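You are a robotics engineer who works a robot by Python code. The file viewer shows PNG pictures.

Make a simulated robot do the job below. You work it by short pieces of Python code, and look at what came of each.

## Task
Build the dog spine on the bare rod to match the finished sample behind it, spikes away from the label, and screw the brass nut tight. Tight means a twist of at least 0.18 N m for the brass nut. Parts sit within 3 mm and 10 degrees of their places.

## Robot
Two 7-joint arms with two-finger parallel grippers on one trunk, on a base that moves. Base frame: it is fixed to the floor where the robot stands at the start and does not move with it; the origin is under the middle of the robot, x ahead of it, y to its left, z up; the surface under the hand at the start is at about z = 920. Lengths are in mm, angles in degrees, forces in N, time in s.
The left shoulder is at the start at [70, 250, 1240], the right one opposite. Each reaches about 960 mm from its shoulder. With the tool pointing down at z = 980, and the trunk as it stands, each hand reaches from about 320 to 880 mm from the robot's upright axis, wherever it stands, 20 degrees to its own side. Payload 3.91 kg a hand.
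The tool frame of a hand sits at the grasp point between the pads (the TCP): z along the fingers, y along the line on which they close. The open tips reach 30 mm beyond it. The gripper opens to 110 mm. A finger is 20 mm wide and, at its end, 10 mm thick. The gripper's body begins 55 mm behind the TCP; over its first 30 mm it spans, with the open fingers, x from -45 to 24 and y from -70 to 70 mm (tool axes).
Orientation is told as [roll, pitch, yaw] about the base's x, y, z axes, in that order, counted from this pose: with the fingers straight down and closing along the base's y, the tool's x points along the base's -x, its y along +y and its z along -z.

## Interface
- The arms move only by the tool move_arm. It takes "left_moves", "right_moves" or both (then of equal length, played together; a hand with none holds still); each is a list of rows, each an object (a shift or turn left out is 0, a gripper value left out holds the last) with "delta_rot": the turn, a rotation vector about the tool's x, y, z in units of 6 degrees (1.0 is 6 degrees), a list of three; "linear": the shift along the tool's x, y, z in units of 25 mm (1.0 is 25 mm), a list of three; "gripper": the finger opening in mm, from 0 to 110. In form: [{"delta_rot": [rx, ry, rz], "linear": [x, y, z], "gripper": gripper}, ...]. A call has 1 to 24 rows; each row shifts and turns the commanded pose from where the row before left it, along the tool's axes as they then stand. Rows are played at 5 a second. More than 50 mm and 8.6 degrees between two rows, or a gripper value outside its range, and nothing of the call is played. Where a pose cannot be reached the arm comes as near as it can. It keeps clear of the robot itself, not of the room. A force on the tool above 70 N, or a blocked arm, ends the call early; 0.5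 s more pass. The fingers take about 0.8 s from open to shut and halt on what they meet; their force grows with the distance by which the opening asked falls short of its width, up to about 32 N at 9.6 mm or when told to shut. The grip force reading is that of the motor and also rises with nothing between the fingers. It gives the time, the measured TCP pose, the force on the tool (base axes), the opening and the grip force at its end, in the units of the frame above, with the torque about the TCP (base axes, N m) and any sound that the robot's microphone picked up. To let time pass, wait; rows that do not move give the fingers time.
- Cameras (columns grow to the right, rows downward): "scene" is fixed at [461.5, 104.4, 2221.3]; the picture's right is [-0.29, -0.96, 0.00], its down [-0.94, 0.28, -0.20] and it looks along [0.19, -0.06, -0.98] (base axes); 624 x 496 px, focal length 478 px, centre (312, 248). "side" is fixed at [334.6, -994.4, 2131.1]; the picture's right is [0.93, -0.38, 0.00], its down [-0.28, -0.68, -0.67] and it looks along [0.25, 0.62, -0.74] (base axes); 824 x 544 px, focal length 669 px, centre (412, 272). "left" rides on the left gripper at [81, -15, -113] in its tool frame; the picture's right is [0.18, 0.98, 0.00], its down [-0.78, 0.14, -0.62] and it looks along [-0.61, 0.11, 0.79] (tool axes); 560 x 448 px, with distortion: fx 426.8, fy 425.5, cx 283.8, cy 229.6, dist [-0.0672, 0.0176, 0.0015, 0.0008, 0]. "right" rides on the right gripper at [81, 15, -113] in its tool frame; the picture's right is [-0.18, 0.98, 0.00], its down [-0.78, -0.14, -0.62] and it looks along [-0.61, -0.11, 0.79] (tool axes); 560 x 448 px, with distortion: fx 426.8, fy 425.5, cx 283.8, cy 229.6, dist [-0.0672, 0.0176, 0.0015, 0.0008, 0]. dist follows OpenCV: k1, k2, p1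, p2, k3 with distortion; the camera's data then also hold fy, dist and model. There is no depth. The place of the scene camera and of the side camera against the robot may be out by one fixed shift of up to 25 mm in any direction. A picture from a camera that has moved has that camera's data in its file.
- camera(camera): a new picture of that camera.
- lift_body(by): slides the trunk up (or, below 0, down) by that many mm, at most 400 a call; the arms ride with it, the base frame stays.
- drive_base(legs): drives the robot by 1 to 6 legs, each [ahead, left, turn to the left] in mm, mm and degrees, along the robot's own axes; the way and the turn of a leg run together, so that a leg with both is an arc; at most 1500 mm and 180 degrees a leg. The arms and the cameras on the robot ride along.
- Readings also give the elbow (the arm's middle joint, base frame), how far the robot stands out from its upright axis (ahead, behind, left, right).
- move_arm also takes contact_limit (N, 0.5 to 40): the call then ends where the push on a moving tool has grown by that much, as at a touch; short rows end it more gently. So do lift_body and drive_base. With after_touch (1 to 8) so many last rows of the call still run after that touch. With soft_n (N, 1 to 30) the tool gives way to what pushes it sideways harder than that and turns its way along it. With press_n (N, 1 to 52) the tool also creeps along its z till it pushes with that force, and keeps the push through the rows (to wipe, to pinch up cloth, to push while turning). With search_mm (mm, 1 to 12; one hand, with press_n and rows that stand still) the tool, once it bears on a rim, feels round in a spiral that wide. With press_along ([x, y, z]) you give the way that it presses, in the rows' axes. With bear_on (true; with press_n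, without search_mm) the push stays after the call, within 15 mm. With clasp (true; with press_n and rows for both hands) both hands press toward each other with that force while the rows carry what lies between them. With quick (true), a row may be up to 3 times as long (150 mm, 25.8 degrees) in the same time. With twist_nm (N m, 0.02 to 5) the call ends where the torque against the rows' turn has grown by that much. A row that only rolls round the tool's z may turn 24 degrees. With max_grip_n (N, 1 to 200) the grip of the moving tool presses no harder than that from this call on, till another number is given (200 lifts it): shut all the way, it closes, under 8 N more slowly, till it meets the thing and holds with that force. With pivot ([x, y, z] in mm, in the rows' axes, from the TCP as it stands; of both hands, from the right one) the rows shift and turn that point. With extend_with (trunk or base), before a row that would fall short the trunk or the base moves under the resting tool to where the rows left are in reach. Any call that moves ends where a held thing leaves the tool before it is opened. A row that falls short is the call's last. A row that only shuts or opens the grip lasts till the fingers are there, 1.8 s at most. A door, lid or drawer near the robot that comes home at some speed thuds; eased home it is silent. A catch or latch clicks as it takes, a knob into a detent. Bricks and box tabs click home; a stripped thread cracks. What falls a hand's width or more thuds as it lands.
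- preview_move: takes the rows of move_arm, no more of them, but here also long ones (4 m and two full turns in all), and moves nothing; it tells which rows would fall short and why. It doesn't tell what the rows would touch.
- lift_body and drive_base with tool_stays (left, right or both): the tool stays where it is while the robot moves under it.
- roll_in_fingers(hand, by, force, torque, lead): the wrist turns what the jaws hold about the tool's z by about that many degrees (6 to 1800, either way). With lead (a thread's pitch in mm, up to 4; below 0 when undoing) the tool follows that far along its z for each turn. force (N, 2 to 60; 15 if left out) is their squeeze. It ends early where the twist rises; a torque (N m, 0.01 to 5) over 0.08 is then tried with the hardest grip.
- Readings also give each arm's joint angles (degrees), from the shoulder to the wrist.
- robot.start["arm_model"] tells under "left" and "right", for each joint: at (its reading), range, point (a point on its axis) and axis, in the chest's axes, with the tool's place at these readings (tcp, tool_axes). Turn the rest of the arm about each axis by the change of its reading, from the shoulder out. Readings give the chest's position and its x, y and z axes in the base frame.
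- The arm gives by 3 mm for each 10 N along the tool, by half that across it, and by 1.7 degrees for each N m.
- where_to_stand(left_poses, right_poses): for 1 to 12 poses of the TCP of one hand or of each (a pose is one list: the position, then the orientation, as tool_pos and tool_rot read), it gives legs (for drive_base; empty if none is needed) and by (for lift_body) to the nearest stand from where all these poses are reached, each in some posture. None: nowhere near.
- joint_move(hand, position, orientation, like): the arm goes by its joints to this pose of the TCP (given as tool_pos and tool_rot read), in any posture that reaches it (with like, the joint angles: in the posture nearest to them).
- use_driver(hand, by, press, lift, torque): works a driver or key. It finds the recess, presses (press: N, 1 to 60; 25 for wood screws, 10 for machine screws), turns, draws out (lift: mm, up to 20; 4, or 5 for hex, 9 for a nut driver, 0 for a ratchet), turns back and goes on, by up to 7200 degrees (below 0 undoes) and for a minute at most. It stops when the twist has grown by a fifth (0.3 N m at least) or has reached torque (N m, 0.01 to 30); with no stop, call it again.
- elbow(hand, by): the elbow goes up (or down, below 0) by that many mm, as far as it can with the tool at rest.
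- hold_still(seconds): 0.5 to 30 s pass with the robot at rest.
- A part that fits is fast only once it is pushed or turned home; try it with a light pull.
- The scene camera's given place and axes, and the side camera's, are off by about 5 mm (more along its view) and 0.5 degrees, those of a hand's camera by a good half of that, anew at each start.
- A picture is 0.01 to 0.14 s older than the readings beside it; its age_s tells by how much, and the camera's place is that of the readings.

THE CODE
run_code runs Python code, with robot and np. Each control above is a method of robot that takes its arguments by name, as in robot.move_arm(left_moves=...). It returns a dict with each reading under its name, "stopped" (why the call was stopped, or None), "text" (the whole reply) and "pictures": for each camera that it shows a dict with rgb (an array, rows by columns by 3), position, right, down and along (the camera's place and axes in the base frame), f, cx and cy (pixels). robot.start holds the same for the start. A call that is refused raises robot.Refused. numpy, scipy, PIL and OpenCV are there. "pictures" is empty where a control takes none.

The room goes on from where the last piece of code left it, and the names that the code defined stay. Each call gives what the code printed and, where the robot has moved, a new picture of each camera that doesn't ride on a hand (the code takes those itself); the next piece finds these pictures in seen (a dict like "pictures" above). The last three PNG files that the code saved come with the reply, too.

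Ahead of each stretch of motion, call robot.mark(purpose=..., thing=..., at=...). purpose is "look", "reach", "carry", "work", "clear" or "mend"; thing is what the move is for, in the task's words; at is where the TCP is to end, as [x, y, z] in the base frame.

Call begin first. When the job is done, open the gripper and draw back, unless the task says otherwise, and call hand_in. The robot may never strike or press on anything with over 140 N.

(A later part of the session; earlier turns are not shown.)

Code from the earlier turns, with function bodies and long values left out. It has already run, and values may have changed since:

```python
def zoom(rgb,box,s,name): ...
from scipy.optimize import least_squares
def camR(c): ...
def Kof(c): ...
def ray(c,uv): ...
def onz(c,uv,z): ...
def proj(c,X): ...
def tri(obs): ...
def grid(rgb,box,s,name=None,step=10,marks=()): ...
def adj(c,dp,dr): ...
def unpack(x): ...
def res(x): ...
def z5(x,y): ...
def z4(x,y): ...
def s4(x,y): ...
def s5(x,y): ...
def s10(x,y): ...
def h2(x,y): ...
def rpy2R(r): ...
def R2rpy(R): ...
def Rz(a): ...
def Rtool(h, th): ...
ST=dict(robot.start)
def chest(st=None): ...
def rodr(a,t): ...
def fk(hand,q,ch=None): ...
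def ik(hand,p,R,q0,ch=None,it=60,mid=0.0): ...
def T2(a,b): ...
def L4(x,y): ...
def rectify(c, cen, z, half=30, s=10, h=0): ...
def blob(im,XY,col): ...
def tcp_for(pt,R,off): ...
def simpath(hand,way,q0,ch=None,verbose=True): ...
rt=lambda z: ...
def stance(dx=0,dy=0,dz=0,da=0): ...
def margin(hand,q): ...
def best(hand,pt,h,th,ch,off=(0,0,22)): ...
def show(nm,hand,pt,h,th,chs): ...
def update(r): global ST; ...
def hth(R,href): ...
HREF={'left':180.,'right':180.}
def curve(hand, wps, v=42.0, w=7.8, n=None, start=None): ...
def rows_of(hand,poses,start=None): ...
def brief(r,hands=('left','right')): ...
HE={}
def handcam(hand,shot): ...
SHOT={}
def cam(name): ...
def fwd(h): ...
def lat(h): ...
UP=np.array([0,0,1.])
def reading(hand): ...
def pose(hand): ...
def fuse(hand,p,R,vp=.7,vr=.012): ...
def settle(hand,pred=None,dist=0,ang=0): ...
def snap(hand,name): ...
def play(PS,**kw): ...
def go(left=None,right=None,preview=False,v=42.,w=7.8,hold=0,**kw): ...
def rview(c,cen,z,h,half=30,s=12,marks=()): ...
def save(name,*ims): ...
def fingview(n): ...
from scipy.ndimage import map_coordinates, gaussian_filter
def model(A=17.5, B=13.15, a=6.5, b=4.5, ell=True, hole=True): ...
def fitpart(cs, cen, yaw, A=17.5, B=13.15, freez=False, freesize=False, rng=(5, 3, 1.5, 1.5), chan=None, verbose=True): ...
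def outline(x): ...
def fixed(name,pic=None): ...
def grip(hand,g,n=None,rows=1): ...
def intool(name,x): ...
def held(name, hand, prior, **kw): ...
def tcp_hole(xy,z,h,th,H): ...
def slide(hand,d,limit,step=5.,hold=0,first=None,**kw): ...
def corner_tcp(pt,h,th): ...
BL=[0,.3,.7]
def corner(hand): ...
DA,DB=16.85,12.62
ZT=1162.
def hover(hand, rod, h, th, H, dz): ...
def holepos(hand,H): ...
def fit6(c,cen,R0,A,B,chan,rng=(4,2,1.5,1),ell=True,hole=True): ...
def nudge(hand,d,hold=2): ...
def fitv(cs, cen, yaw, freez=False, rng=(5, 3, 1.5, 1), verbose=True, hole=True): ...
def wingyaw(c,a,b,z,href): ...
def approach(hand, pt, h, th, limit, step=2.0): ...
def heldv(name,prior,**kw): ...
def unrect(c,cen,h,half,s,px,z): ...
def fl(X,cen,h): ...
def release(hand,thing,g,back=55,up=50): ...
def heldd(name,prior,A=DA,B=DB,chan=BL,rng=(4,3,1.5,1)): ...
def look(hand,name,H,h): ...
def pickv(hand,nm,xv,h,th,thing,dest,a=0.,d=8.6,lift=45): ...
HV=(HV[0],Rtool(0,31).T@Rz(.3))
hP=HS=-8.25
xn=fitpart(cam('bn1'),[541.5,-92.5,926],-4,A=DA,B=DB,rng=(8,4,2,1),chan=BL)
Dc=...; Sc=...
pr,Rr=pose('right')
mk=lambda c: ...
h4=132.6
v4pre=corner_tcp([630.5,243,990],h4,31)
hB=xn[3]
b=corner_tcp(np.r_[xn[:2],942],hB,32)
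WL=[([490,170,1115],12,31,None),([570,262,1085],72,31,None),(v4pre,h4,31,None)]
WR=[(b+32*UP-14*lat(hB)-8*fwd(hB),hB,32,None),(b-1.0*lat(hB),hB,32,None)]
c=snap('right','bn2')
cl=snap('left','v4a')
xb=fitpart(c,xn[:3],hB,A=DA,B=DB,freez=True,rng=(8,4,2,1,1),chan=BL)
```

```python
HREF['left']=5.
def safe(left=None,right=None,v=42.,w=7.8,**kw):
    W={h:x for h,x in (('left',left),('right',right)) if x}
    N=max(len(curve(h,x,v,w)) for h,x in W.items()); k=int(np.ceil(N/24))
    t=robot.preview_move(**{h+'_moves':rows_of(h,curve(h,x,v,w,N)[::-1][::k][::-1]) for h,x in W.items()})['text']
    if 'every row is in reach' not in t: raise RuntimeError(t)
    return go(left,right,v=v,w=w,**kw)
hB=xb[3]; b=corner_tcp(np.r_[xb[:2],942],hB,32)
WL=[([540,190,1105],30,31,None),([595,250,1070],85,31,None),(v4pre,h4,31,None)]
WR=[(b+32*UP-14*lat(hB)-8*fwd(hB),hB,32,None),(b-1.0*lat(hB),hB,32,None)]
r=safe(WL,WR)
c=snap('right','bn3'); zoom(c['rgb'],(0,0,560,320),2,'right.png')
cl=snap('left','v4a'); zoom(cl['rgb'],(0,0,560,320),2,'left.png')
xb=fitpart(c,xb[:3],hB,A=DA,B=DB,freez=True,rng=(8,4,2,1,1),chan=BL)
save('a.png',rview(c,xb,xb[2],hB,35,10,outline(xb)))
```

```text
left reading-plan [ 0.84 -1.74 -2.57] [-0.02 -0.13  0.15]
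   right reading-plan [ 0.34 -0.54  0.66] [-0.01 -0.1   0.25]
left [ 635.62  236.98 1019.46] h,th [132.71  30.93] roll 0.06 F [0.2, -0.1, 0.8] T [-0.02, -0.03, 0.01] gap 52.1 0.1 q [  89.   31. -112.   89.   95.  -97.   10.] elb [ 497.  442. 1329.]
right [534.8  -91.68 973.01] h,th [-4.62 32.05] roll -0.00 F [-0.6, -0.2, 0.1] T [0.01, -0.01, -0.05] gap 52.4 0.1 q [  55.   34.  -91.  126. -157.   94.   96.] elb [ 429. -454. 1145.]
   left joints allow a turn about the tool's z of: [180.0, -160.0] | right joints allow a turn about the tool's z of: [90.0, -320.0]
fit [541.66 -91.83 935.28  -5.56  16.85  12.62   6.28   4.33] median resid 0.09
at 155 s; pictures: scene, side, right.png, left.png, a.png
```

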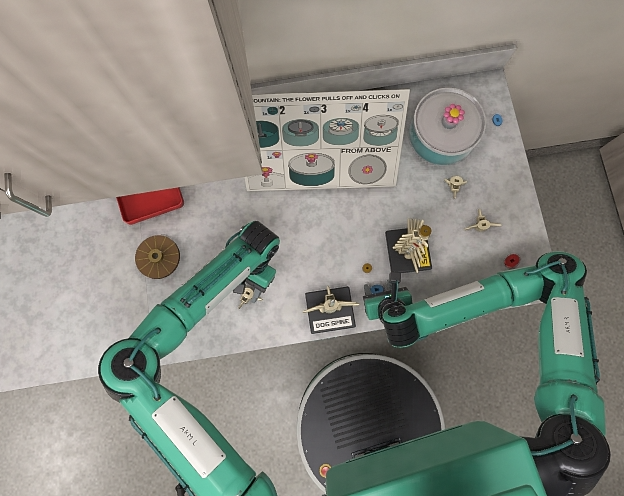

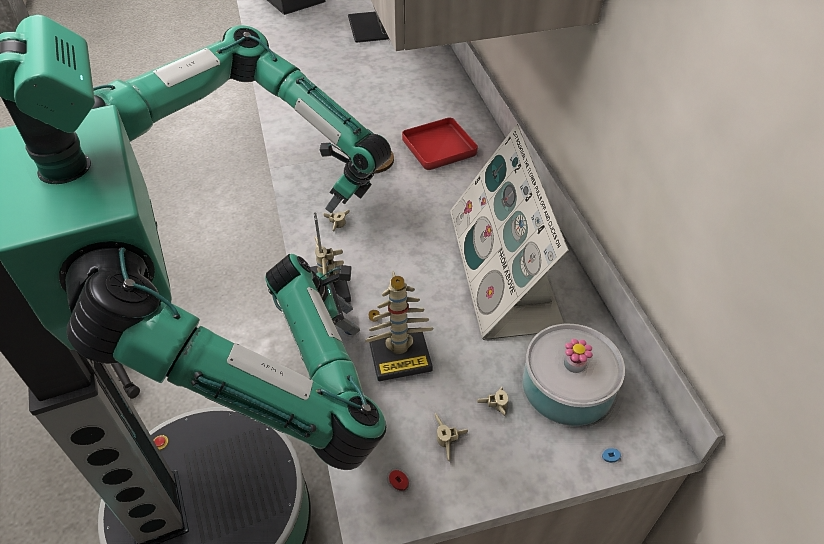

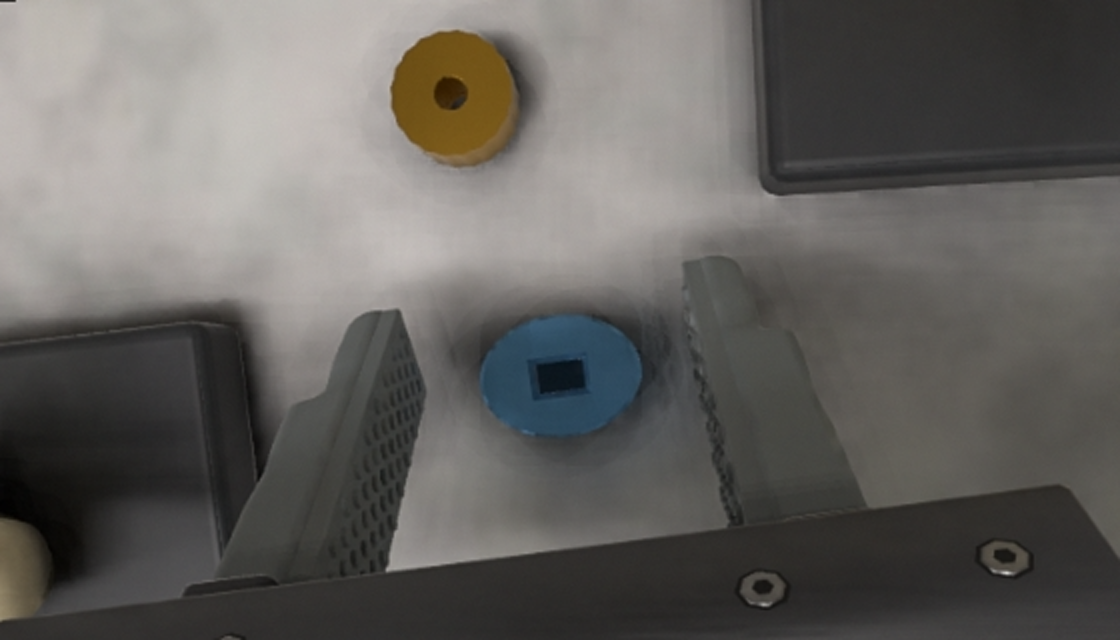

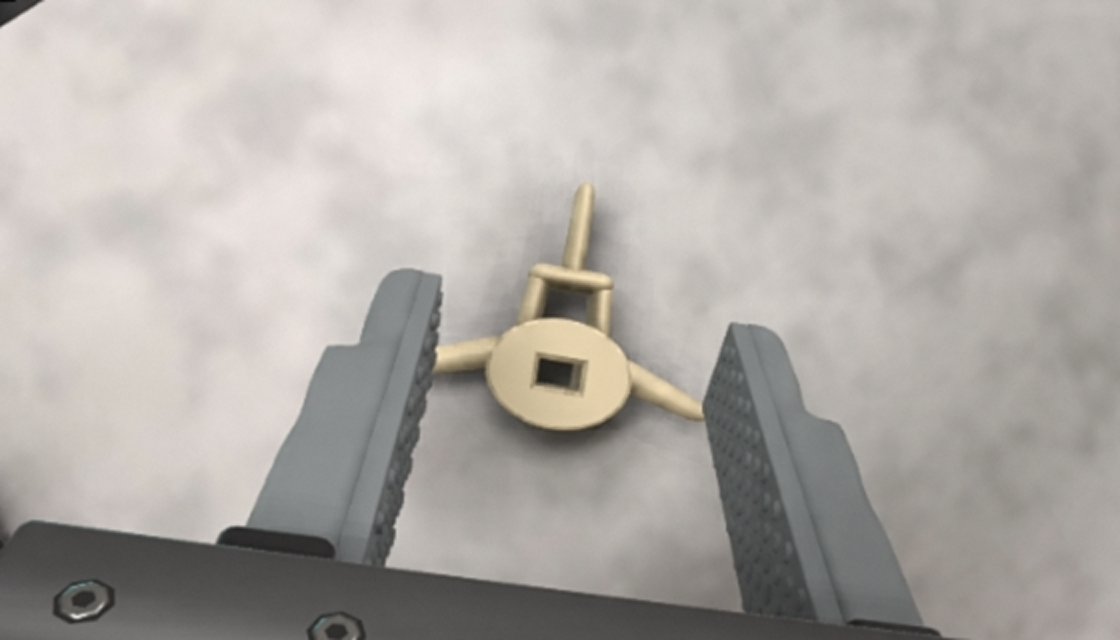

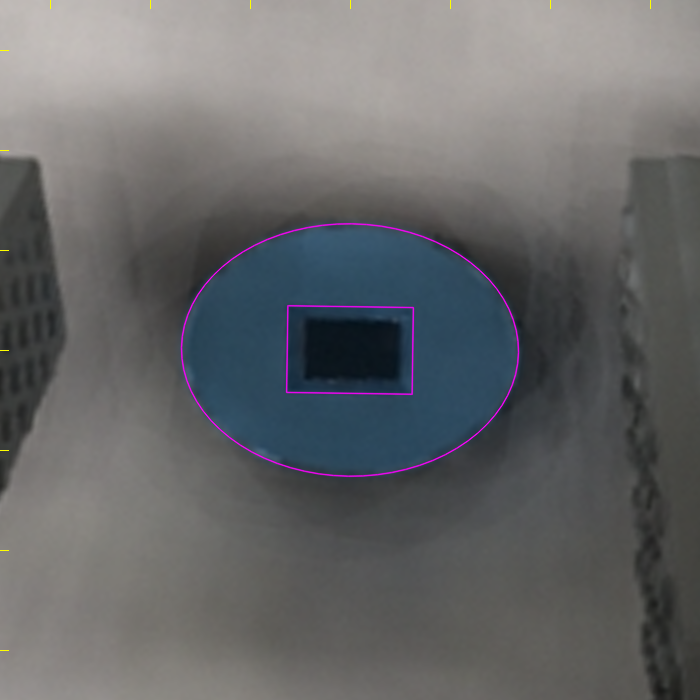

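```python
cen=onz(c,proj(c,xb[:3]),926); hB=-5.1; print(cen)
r=approach('right',np.r_[cen[:2],917]-.5*fwd(hB)-.5*lat(hB),hB,32,3,step=2.5)
c=snap('right','bn4')
def fitsil(c,cen,yaw,A=17.55,B=13.3,chan=(-2,0,2),rng=(5,3,1.5,1),freez=False):
    # outline by colour contrast only (works in shadow)
    x=np.r_[cen,yaw]; x00=x.copy(); sig=np.array([20,20,10 if freez else .001,20]); M,Nn=model(A,B,hole=False); M[:,2]=-.8
    g=gaussian_filter(c['rgb'].astype(float)@np.array(chan,float),.6)
    for r_ in rng:
        R=Rz(x[3]); X=M@R.T+x[:3]; uv=proj(c,X); n=proj(c,(M+.1*Nn)@R.T+x[:3])-uv; n/=np.linalg.norm(n,axis=1,keepdims=True)
        t=np.arange(-r_-.5,r_+.51,.1); q=uv[:,None]+t[None,:,None]*n[:,None]
        v=map_coordinates(g,[q[...,1],q[...,0]],order=3); d=-(v[:,10:]-v[:,:-10]); k=np.argmax(d,1); w=np.clip(d.max(1)/15,0,1); w[(k==0)|(k==d.shape[1]-1)]*=.1
        vw=c['position']-X; vw/=np.linalg.norm(vw,axis=1,keepdims=True); ext=np.maximum((Nn@R.T*vw).sum(1),0)*4.4
        o=uv+t[5:-5][k][:,None]*n
        rs=lambda y:((proj(c,(M+ext[:,None]*Nn)@Rz(y[3]).T+y[:3])-o)*n).sum(1)*w
        x=least_squares(lambda y:np.r_[rs(y),(y-x00)/sig*.3],x,loss='cauchy',f_scale=.4).x
    print('fitsil',x,np.median(np.abs(rs(x))).round(2)); return np.r_[x,A,B,6.5,4.5]
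xb2=fitsil(c,cen,hB); fitsil(c,cen,hB,freez=True); off=xb2[:3]-corner('right'); print('disc-corner',off@fwd(hB),off@lat(hB),off[2])
if -1<off@fwd(hB)<2.2 and off[2]>4.0:
    r=grip('right',0,28)
    robot.mark(purpose='carry',thing='blue disc',at=[522,46,1078])
    p,R=pose('right'); r=go(None,[(p+45*UP-8*lat(hB),hB,32,None)],v=22)
    c=snap('right','bn5'); HB=intool('bn4',xb2); HB[0][1]=0; xb4,HB=heldd('bn5',HB)
    s=SHOT['bn5']; fit6(c,s['p']+s['R']@HB[0],s['R']@HB[1],DA,DB,BL)
    save('a.png',rview(c,xb4,xb4[2],hB,35,10,outline(xb4)))
else: save('a.png',rview(c,xb2,xb2[2],hB,35,10,outline(xb2)))
```

```text
[541.75 -90.84 926.  ]
STOPPED: stopped in row 11 (right hand): the force on the tool changed by as much as was asked; the commanded pose now lies on the row's line, as far along as the tool got
right [533.82 -90.63 951.4 ] h,th [-5.1 32. ] roll 0.00 F [0.7, 0.0, -0.1] T [-0.01, -0.01, 0.03] gap 52.4 0.0 q [  53.   33.  -92.  123. -160.   92.   96.] elb [ 421. -450. 1137.]
   right joints allow a turn about the tool's z of: [80.0, -320.0] | stopped in row 11 (right hand): the force on the tool changed by as much as was asked; the commanded pose now lies on the row's line, as far along as the tool got
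corner [541.21 -91.29 920.66]
fitsil [541.99 -90.47 926.    -5.22] 0.2
fitsil [542.   -90.5  927.54  -5.51] 0.21
disc-corner 0.39499331652005043 0.039659668690021486 5.4043608844596065
right [534.21 -89.82 951.34] h,th [-5.1 32. ] roll 0.00 F [-0.6, 0.1, -0.1] T [-0.01, 0.02, 0.02] gap 34.6 25.2 q [  53.   33.  -92.  124. -160.   92.   96.] elb [ 420. -451. 1134.]
   right joints allow a turn about the tool's z of: [80.0, -320.0]
   right reading-plan [ 0.4  -1.41 -0.94] [-0.16  0.11  0.09]
right [533.63 -98.24 996.03] h,th [-5.06 31.96] roll 0.06 F [0.6, 0.6, -0.1] T [-0.03, 0.0, -0.03] gap 34.6 25.2 q [  56.   35.  -89.  128. -155.   96.   95.] elb [ 428. -461. 1151.]
   right joints allow a turn about the tool's z of: [90.0, -320.0]
fit [541.71 -98.84 970.6   -5.64  16.85  12.62   6.5    4.51] median resid 0.06
in tool [-6.49 -0.25 25.78]
fit6 [-0.03 -0.03  0.8  -4.46 -1.85  0.12] 0.06
at 161 s; pictures: scene, side, a.png
```

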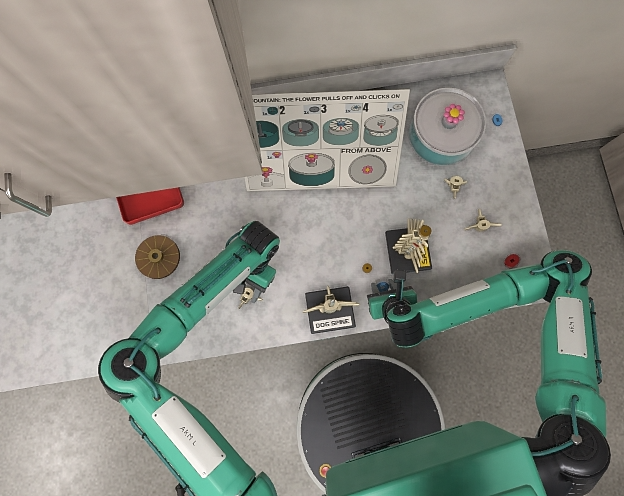

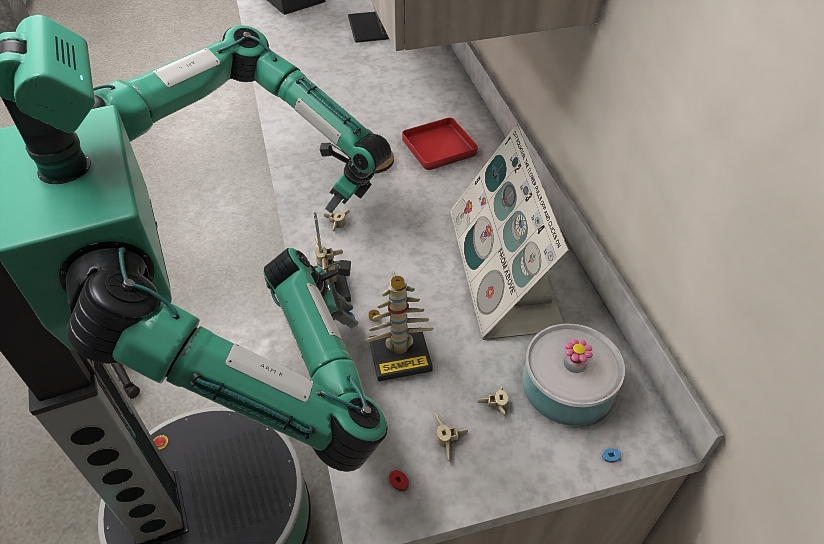

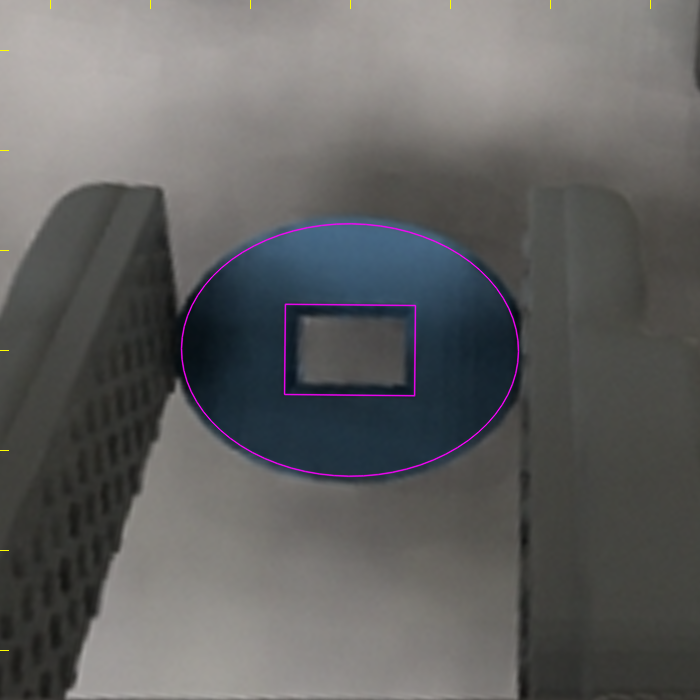

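```python
hP=HS+.4; RRt=np.array([530.4,45.4])
hov=tcp_hole(RRt,ZT+6+6,hP,32,HB); print(hov)
WR=[([530,-95,1120],-6,32,None),([525,-30,1212],hP,32,None),(hov+14*UP,hP,32,None),(hov,hP,32,None)]
r=safe(None,WR,hold=2)
U=look('right','bn6',HB,HS)
```

```text
[ 522.28   46.27 1199.3 ]
   right reading-plan [-1.08 -1.57 -0.1 ] [0.29 0.26 0.11]
right [ 521.75   45.5  1199.25] h,th [-7.78 31.8 ] roll -0.17 F [0.1, -0.4, -0.9] T [0.02, 0.0, -0.03] gap 34.6 25.3 q [  98.    9.  -94.  122. -112.  100.  120.] elb [ 540. -288. 1399.]
   right joints allow a turn about the tool's z of: [60.0, -300.0]
hole [ 529.96   44.44 1174.11] cam [ -0.74 -19.05] 163.43375807572943
at 164 s; pictures: scene, side, a.png
```

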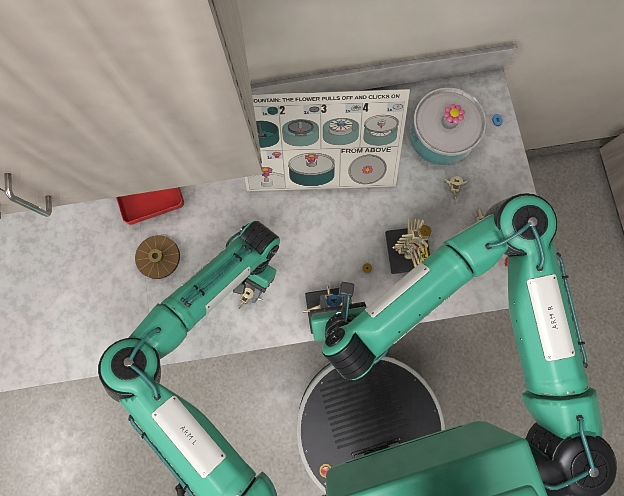

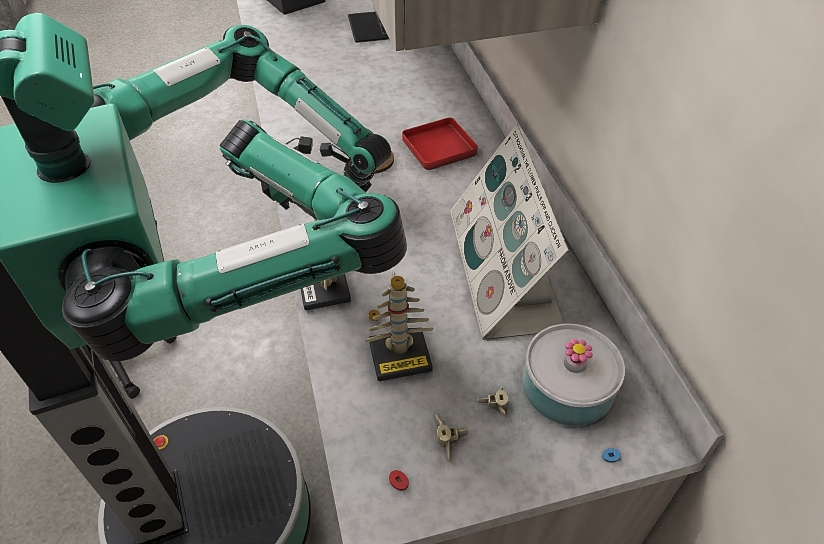

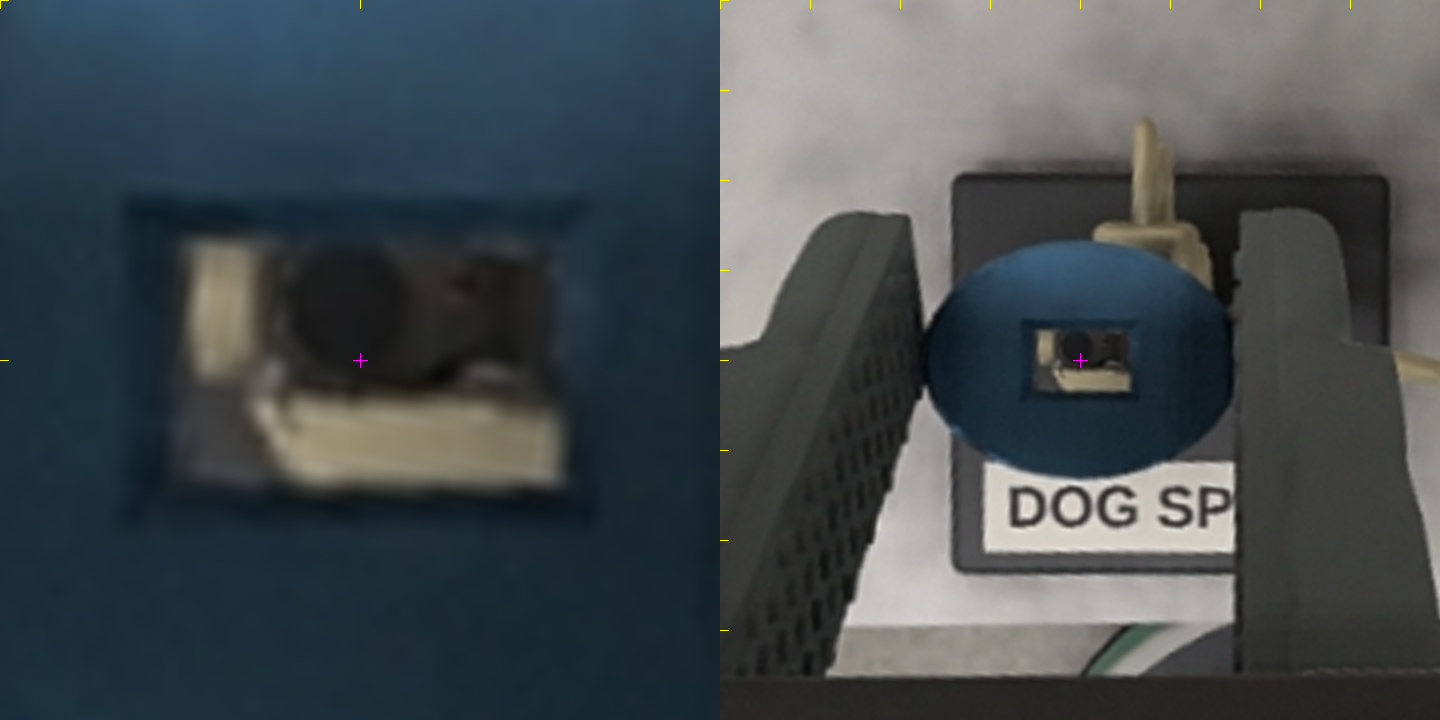

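```python
r=slide('right',[0,0,-19],4,step=2,hold=2,first=1.75*fwd(HS)+1.75*lat(HS))
U=look('right','bn7',HB,HS)
```

```text
STOPPED: stopped in row 6 (right hand): the force on the tool changed by as much as was asked; the commanded pose now lies on the row's line, as far along as the tool got
right [ 523.91   46.7  1191.  ] h,th [-7.78 31.8 ] roll -0.17 F [-0.1, 0.2, 0.4] T [0.01, 0.0, 0.0] gap 34.6 25.5 q [  99.    8.  -95.  121. -112.   98.  120.] elb [ 540. -287. 1402.]
   right joints allow a turn about the tool's z of: [60.0, -300.0] | stopped in row 6 (right hand): the force on the tool changed by as much as was asked; the commanded pose now lies on the row's line, as far along as the tool got
hole [ 532.52   46.63 1166.08] cam [ -0.74 -19.05] 163.43375807572943
at 166 s; pictures: scene, side, a.png
```

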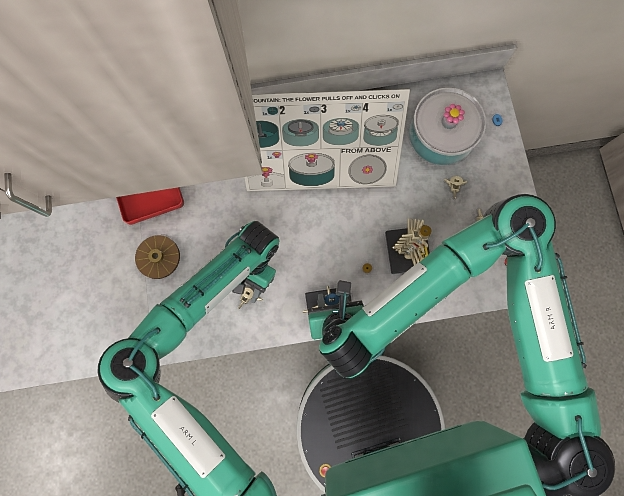

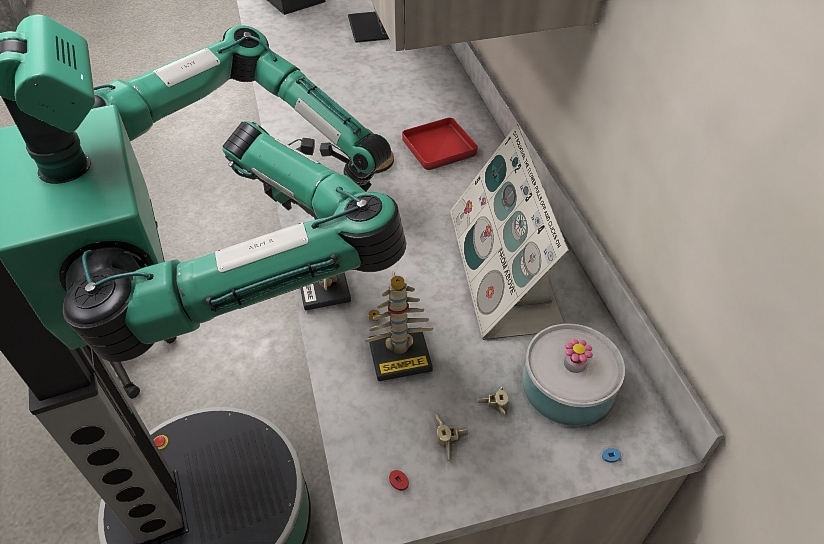

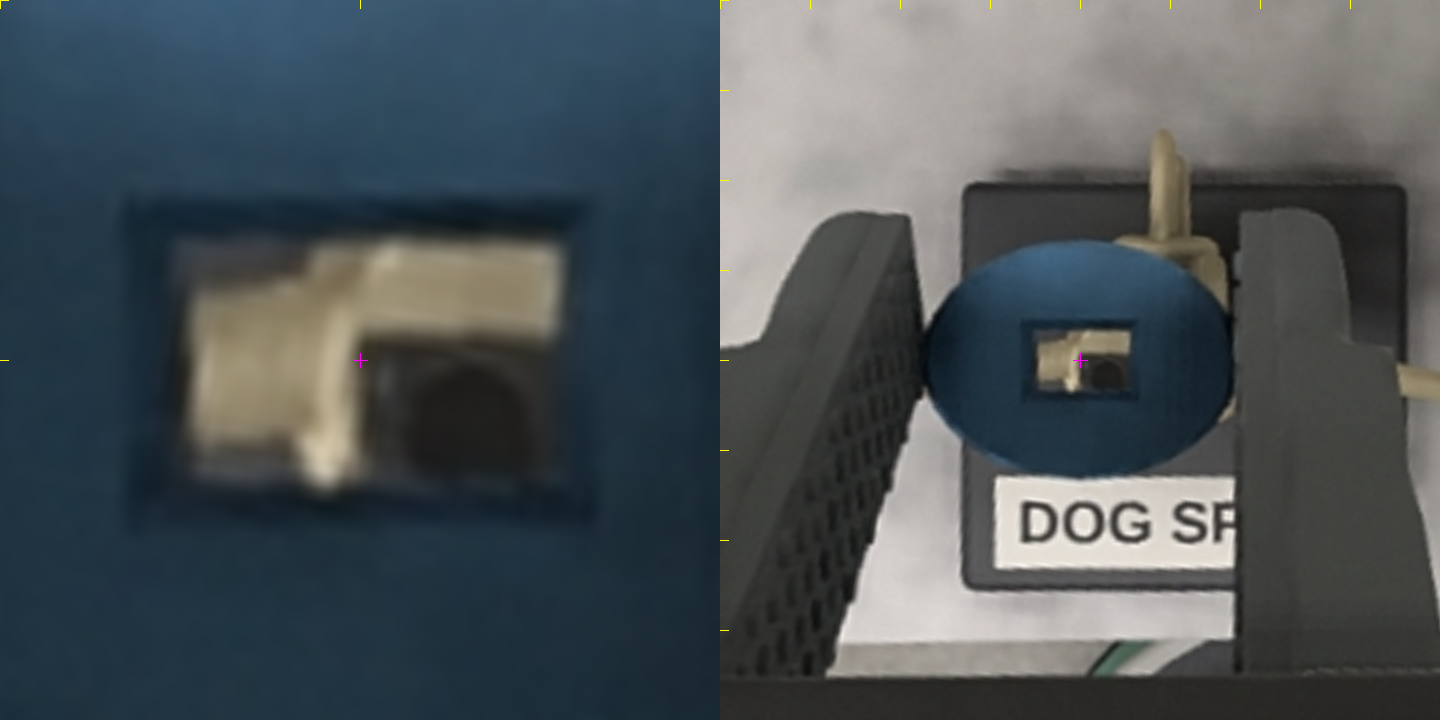

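```python
print(U((470,430),1162),U((360,337),1144.5)+[-3,-5])
r=nudge('right',-2.05*fwd(HS)-2.5*lat(HS)+.5*UP,hold=3)
U=look('right','bn8',HB,HS)
```

```text
[-1.99 -2.67] [-2.2 -2.5]
   right reading-plan [ 0.91 -0.22 -0.31] [0.01 0.1  0.08]
right [ 522.34   45.16 1191.82] h,th [-7.74 31.76] roll -0.17 F [-0.7, -0.1, 0.4] T [-0.03, -0.02, -0.02] gap 34.6 25.5 q [  99.    9.  -95.  122. -112.   99.  120.] elb [ 539. -292. 1401.]
   right joints allow a turn about the tool's z of: [60.0, -300.0]
hole [ 530.8    44.48 1166.47] cam [ -0.61 -19.05] 163.43450233518
at 167 s; pictures: scene, side, a.png
```

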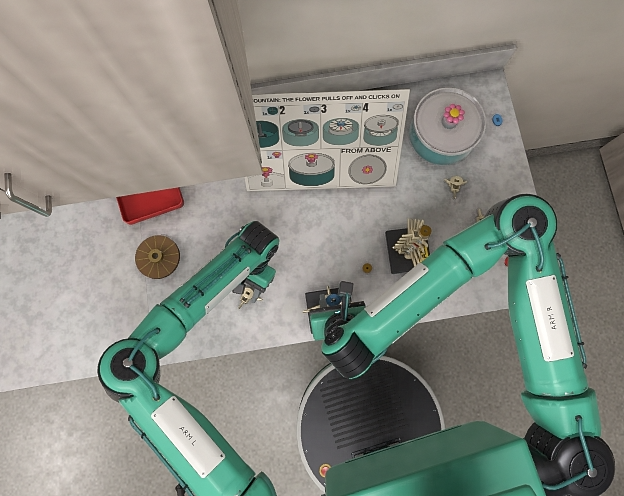

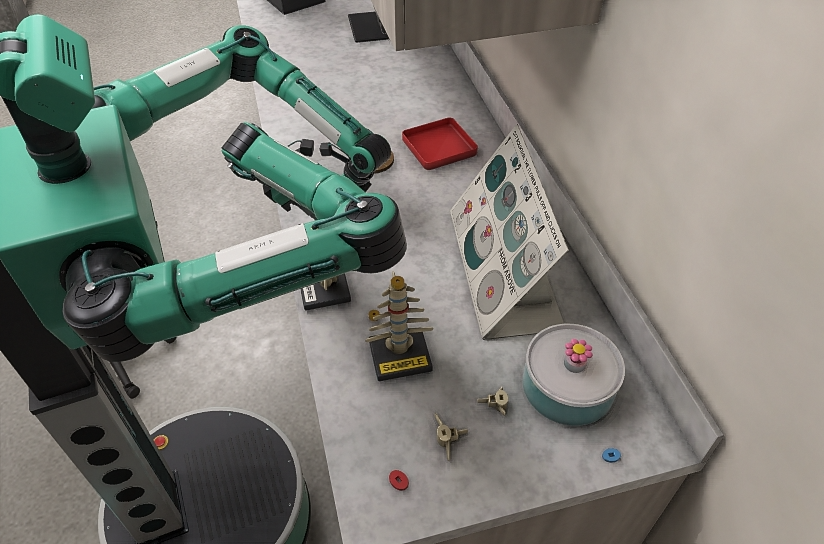

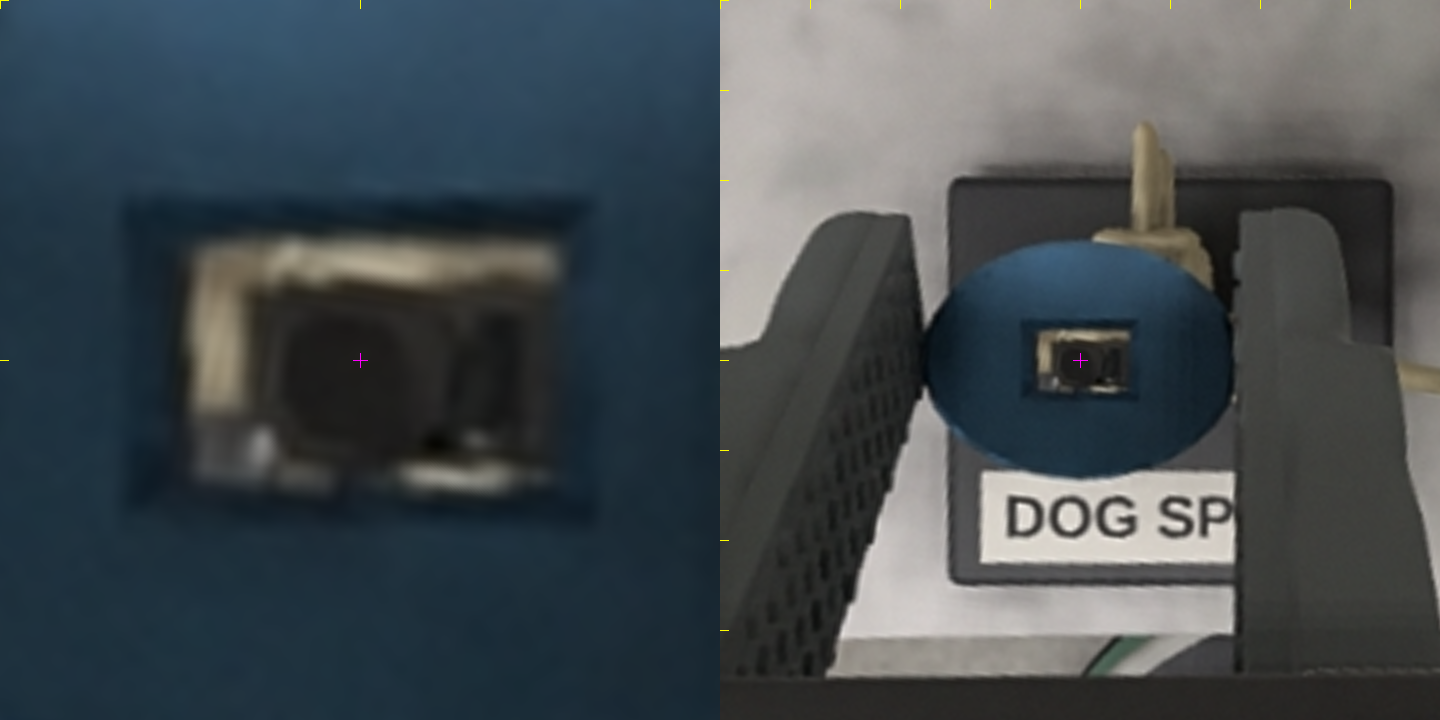

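```python
r=slide('right',[0,0,-12],4,step=2,hold=2,first=-.4*fwd(HS)+.7*lat(HS))
U=look('right','bn9',HB,HS)
```

```text
right reading-plan [-0.58 -1.59 -0.3 ] [-0.12 -0.23 -0.1 ]
right [ 522.37   45.69 1179.75] h,th [-7.77 31.83] roll -0.15 F [2.6, 0.0, 1.3] T [-0.02, -0.07, 0.02] gap 34.6 25.1 q [  98.    8.  -96.  122. -113.   98.  121.] elb [ 543. -288. 1394.]
   right joints allow a turn about the tool's z of: [60.0, -300.0]
hole [ 530.53   44.87 1154.57] cam [ -0.83 -18.98] 163.44194801648655
at 169 s; pictures: scene, side, a.png
```

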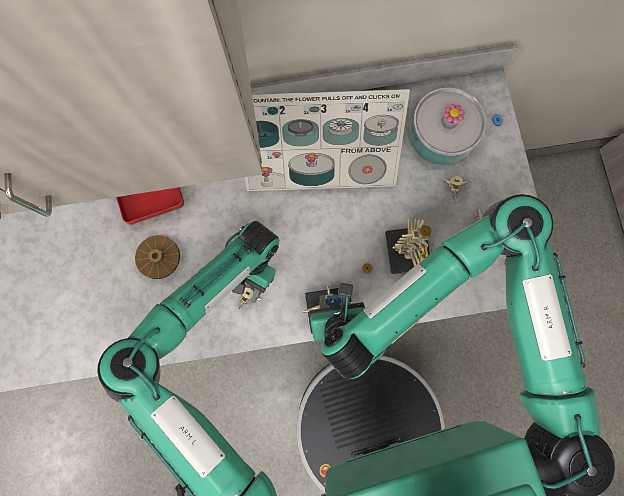

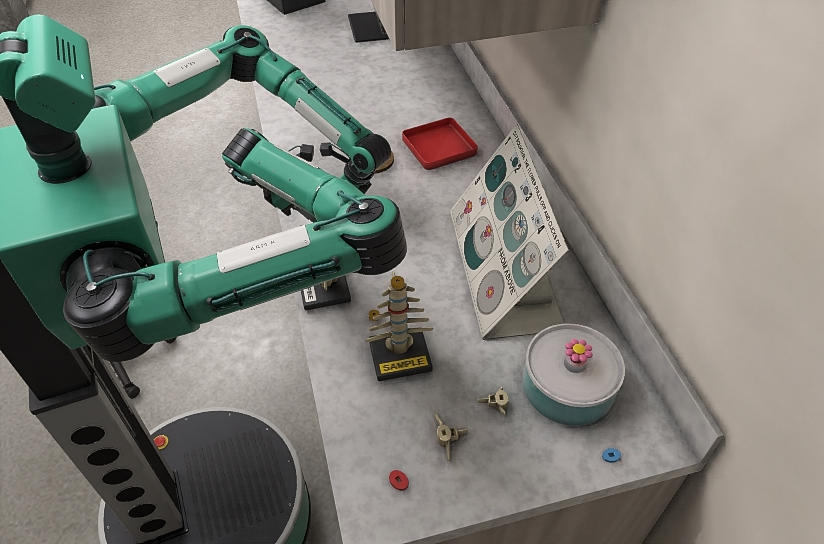

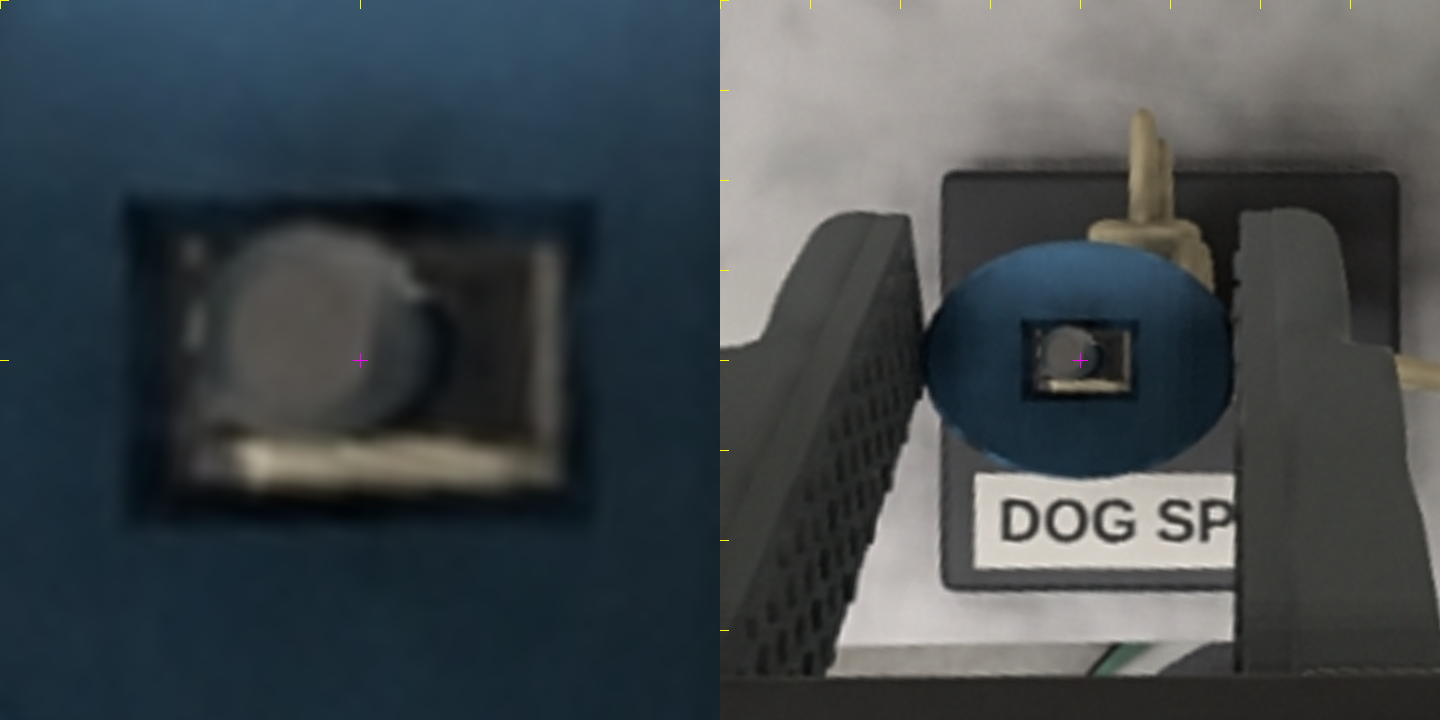

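```python
r=slide('right',[0,0,-24],6,step=2,hold=2,first=.9*fwd(HS)+.35*lat(HS))
U=look('right','bn10',HB,HS)
```

```text
right reading-plan [-0.52 -0.67  0.1 ] [-0.04  0.14 -0.07]
right [ 523.34   45.77 1155.92] h,th [-7.79 31.8 ] roll -0.13 F [-0.5, 1.9, 0.2] T [0.04, 0.03, 0.01] gap 34.6 25.3 q [  96.    8.  -98.  122. -116.   97.  121.] elb [ 540. -290. 1376.]
   right joints allow a turn about the tool's z of: [60.0, -300.0]
hole [ 531.2    44.96 1130.63] cam [ -0.74 -18.93] 163.4473713213838
at 172 s; pictures: scene, side, a.png
```

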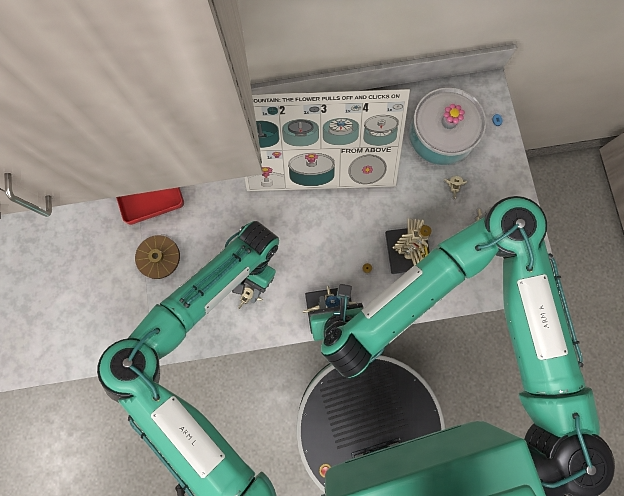

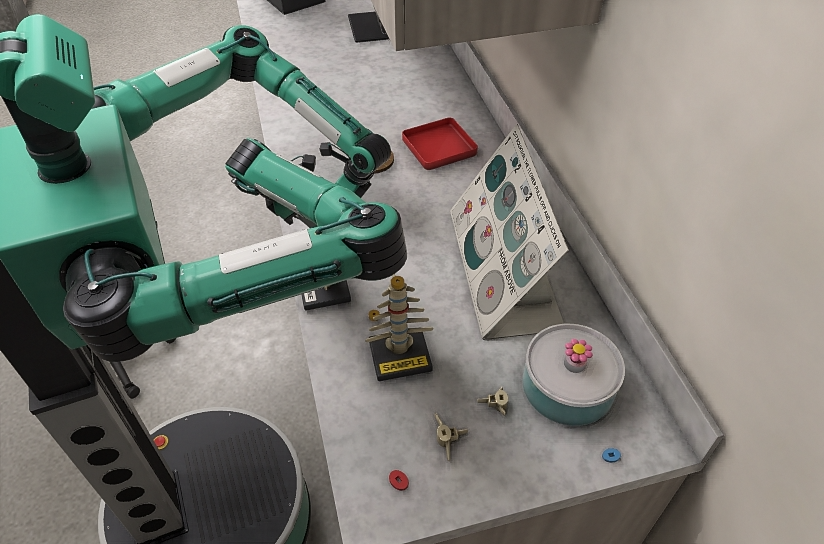

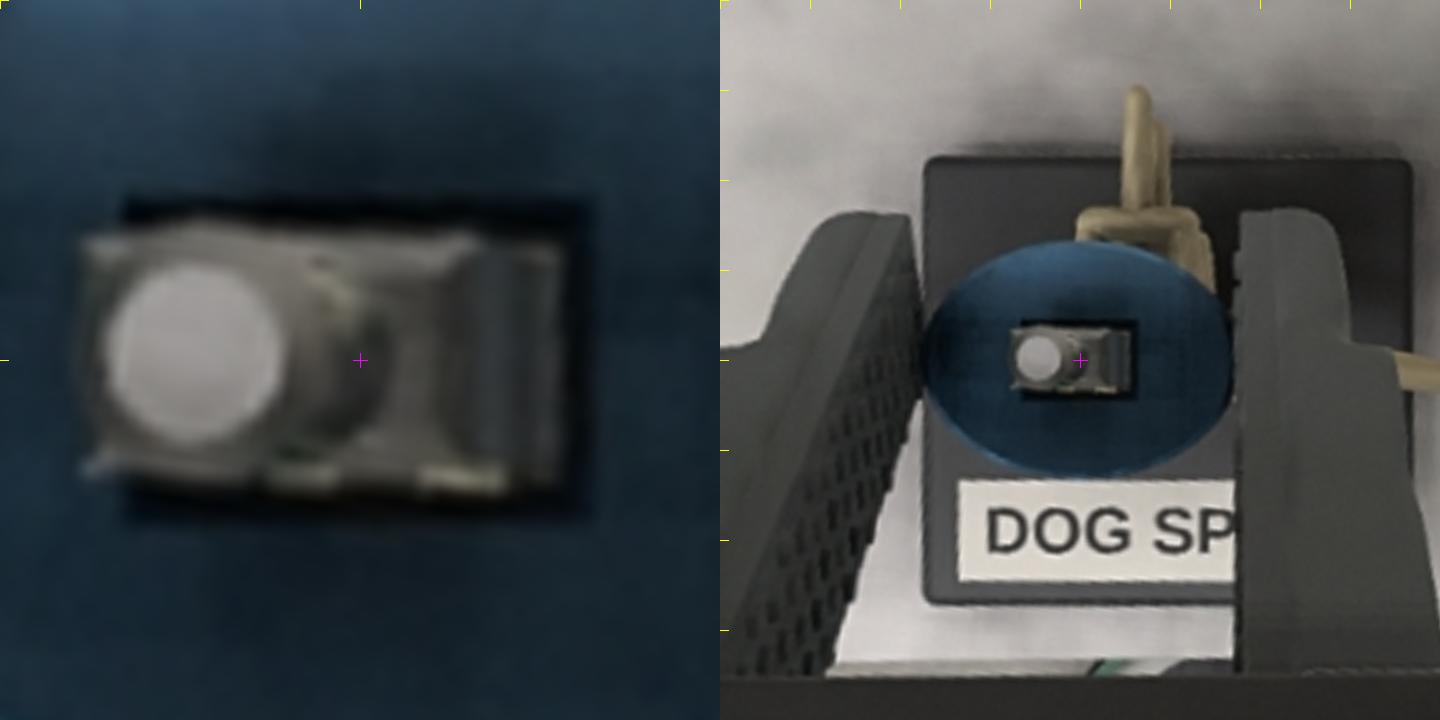

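```python
r=slide('right',[0,0,-81],9,step=5,first=[0,.6,0])
c=snap('right','bn11'); print(holepos('right',HB)); zoom(c['rgb'],(0,0,560,320),2,'right.png')
```

```text
right reading-plan [-0.16  0.85  1.24] [-0.16 -0.18 -0.11]
right [ 523.13   46.54 1075.24] h,th [-7.82 31.86] roll -0.09 F [1.9, -1.0, 5.4] T [-0.06, -0.06, 0.01] gap 34.6 25.6 q [  89.    6. -107.  119. -126.   94.  124.] elb [ 545. -274. 1333.]
   right joints allow a turn about the tool's z of: [70.0, -260.0]
[ 531.03   45.69 1050.14]
at 176 s; pictures: scene, side, right.png
```

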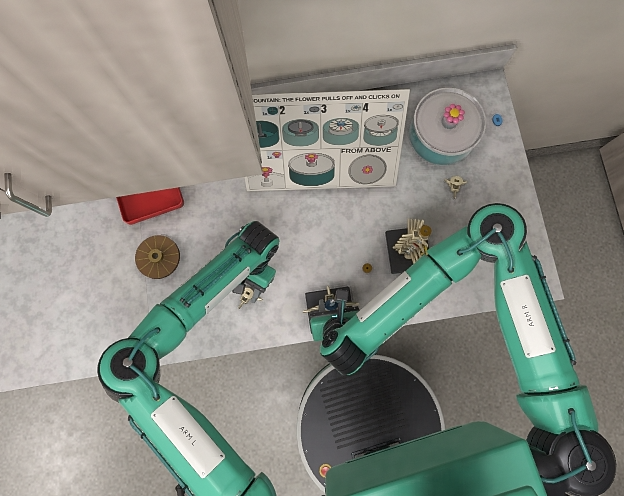

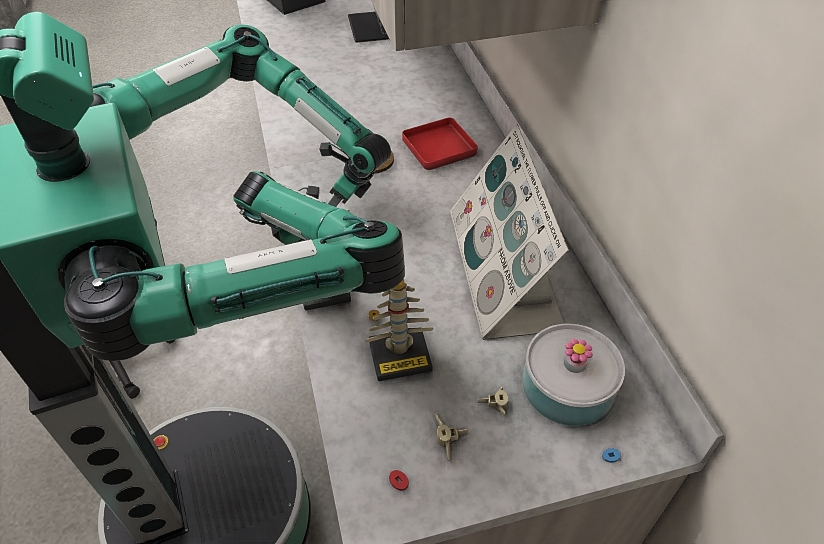

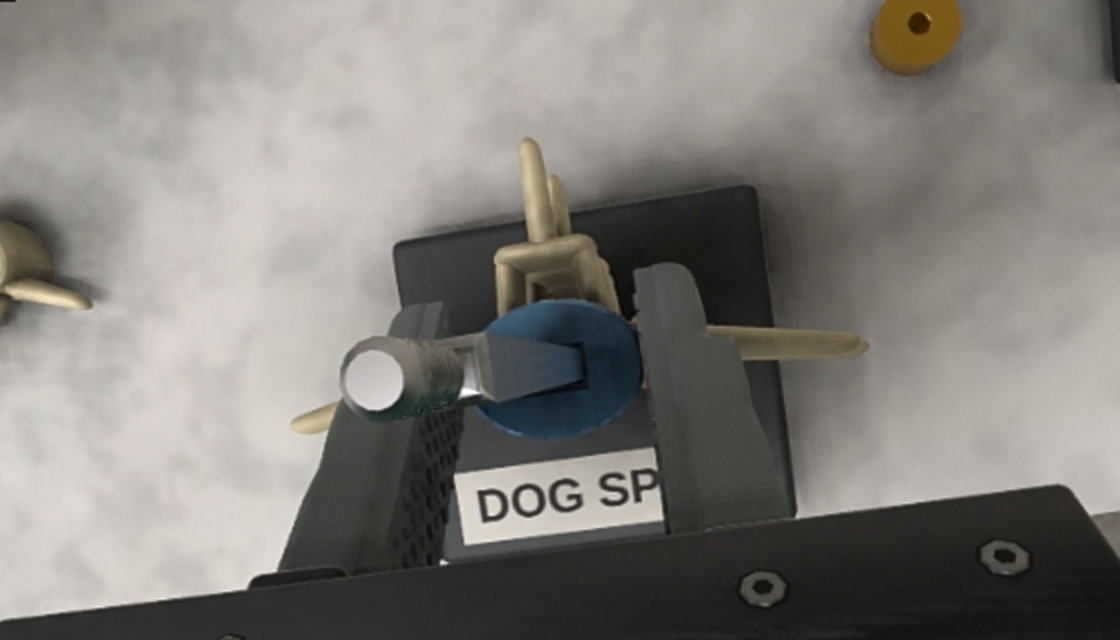

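```python
r=release('right','blue disc',52,back=45,up=30)
h3=-9.9; b=corner_tcp([625,-424.5,968],h3,31)
WR=[([490,-70,1110],-8,22,None),([508,-210,1105],-9,16,None),([560,-370,1060],h3,24,None),(b+25*UP-8*fwd(h3),h3,31,None),(b,h3,31,None)]
q=np.array(ST['right_joint angles'])
for p,R,g in curve('right',WR)[::2]:
    q,ep,er,pts=ik('right',p,R,q,it=25,mid=.1); print(p.round(0),q.round(0),round(ep+er,1),pts[3].round(0),pts[5].round(0))
robot.mark(purpose='reach',thing='third vertebra',at=(b-28*UP).tolist())
r=safe(None,WR,hold=1)
c=snap('right','v3a'); zoom(c['rgb'],(0,0,560,320),2,'right.png')
xv=fitv(c,[625,-424.5,948.5],h3,freez=True,rng=(8,5,3,1.5,1))
save('a.png',rview(c,xv,xv[2],h3,35,10,outline(xv)))
```

```text
right [ 522.97   46.5  1075.46] h,th [-7.82 31.86] roll -0.09 F [-0.1, 0.6, 0.3] T [-0.02, -0.01, -0.01] gap 51.5 0.0 q [  89.    6. -106.  119. -126.   94.  124.] elb [ 545. -274. 1333.]
   right joints allow a turn about the tool's z of: [70.0, -260.0]
   right reading-plan [1.11 0.27 0.14] [0.01 0.06 0.02]
right [ 478.63   52.69 1105.49] h,th [-7.82 31.84] roll 0.00 F [-0.8, -1.1, -0.2] T [0.0, 0.0, -0.02] gap 51.5 0.1 q [  90.    4. -103.  124. -122.  100.  129.] elb [ 547. -254. 1342.]
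   right joints allow a turn about the tool's z of: [50.0, -300.0]
[ 480.   37. 1107.] [  97.    5. -108.  126. -118.   92.  132.] 0.0 [ 545. -264. 1387.] [ 385.   50. 1271.]
[ 487.  -42. 1110.] [  98.   20. -109.  133. -116.   86.  124.] 0.0 [ 526. -367. 1392.] [ 411.  -32. 1284.]
[ 496. -122. 1109.] [  97.   36. -109.  137. -115.   83.  112.] 0.0 [ 479. -469. 1381.] [ 434. -113. 1289.]
[ 506. -200. 1106.] [  95.   52. -107.  137. -114.   80.   98.] 0.0 [ 407. -552. 1363.] [ 454. -192. 1288.]
[ 523. -277. 1094.] [  91.   66. -105.  136. -118.   77.   84.] 0.0 [ 329. -605. 1343.] [ 466. -267. 1275.]
[ 549. -348. 1069.] [  84.   75. -102.  131. -125.   70.   74.] 0.0 [ 268. -630. 1329.] [ 478. -336. 1245.]
[ 592. -409. 1041.] [  78.   78. -100.  122. -132.   59.   68.] 0.0 [ 245. -636. 1320.] [ 501. -393. 1207.]
[ 618. -423.  999.] [  71.   75.  -98.  115. -138.   53.   69.] 0.0 [ 261. -630. 1302.] [ 522. -406. 1162.]
   right reading-plan [-2.72  0.42  1.73] [-0.22  0.24 -0.15]
right [ 616.91 -423.12  999.7 ] h,th [-10.    30.87] roll 0.17 F [0.1, -0.5, -0.4] T [-0.02, -0.01, 0.01] gap 51.5 0.0 q [  84.   75. -112.  117. -138.   52.   73.] elb [ 269. -630. 1322.]
   right joints allow a turn about the tool's z of: [100.0, -250.0]
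fitv [ 626.79 -421.24  948.7    -9.93] resid 0.10
at 182 s; pictures: scene, side, right.png, a.png
```

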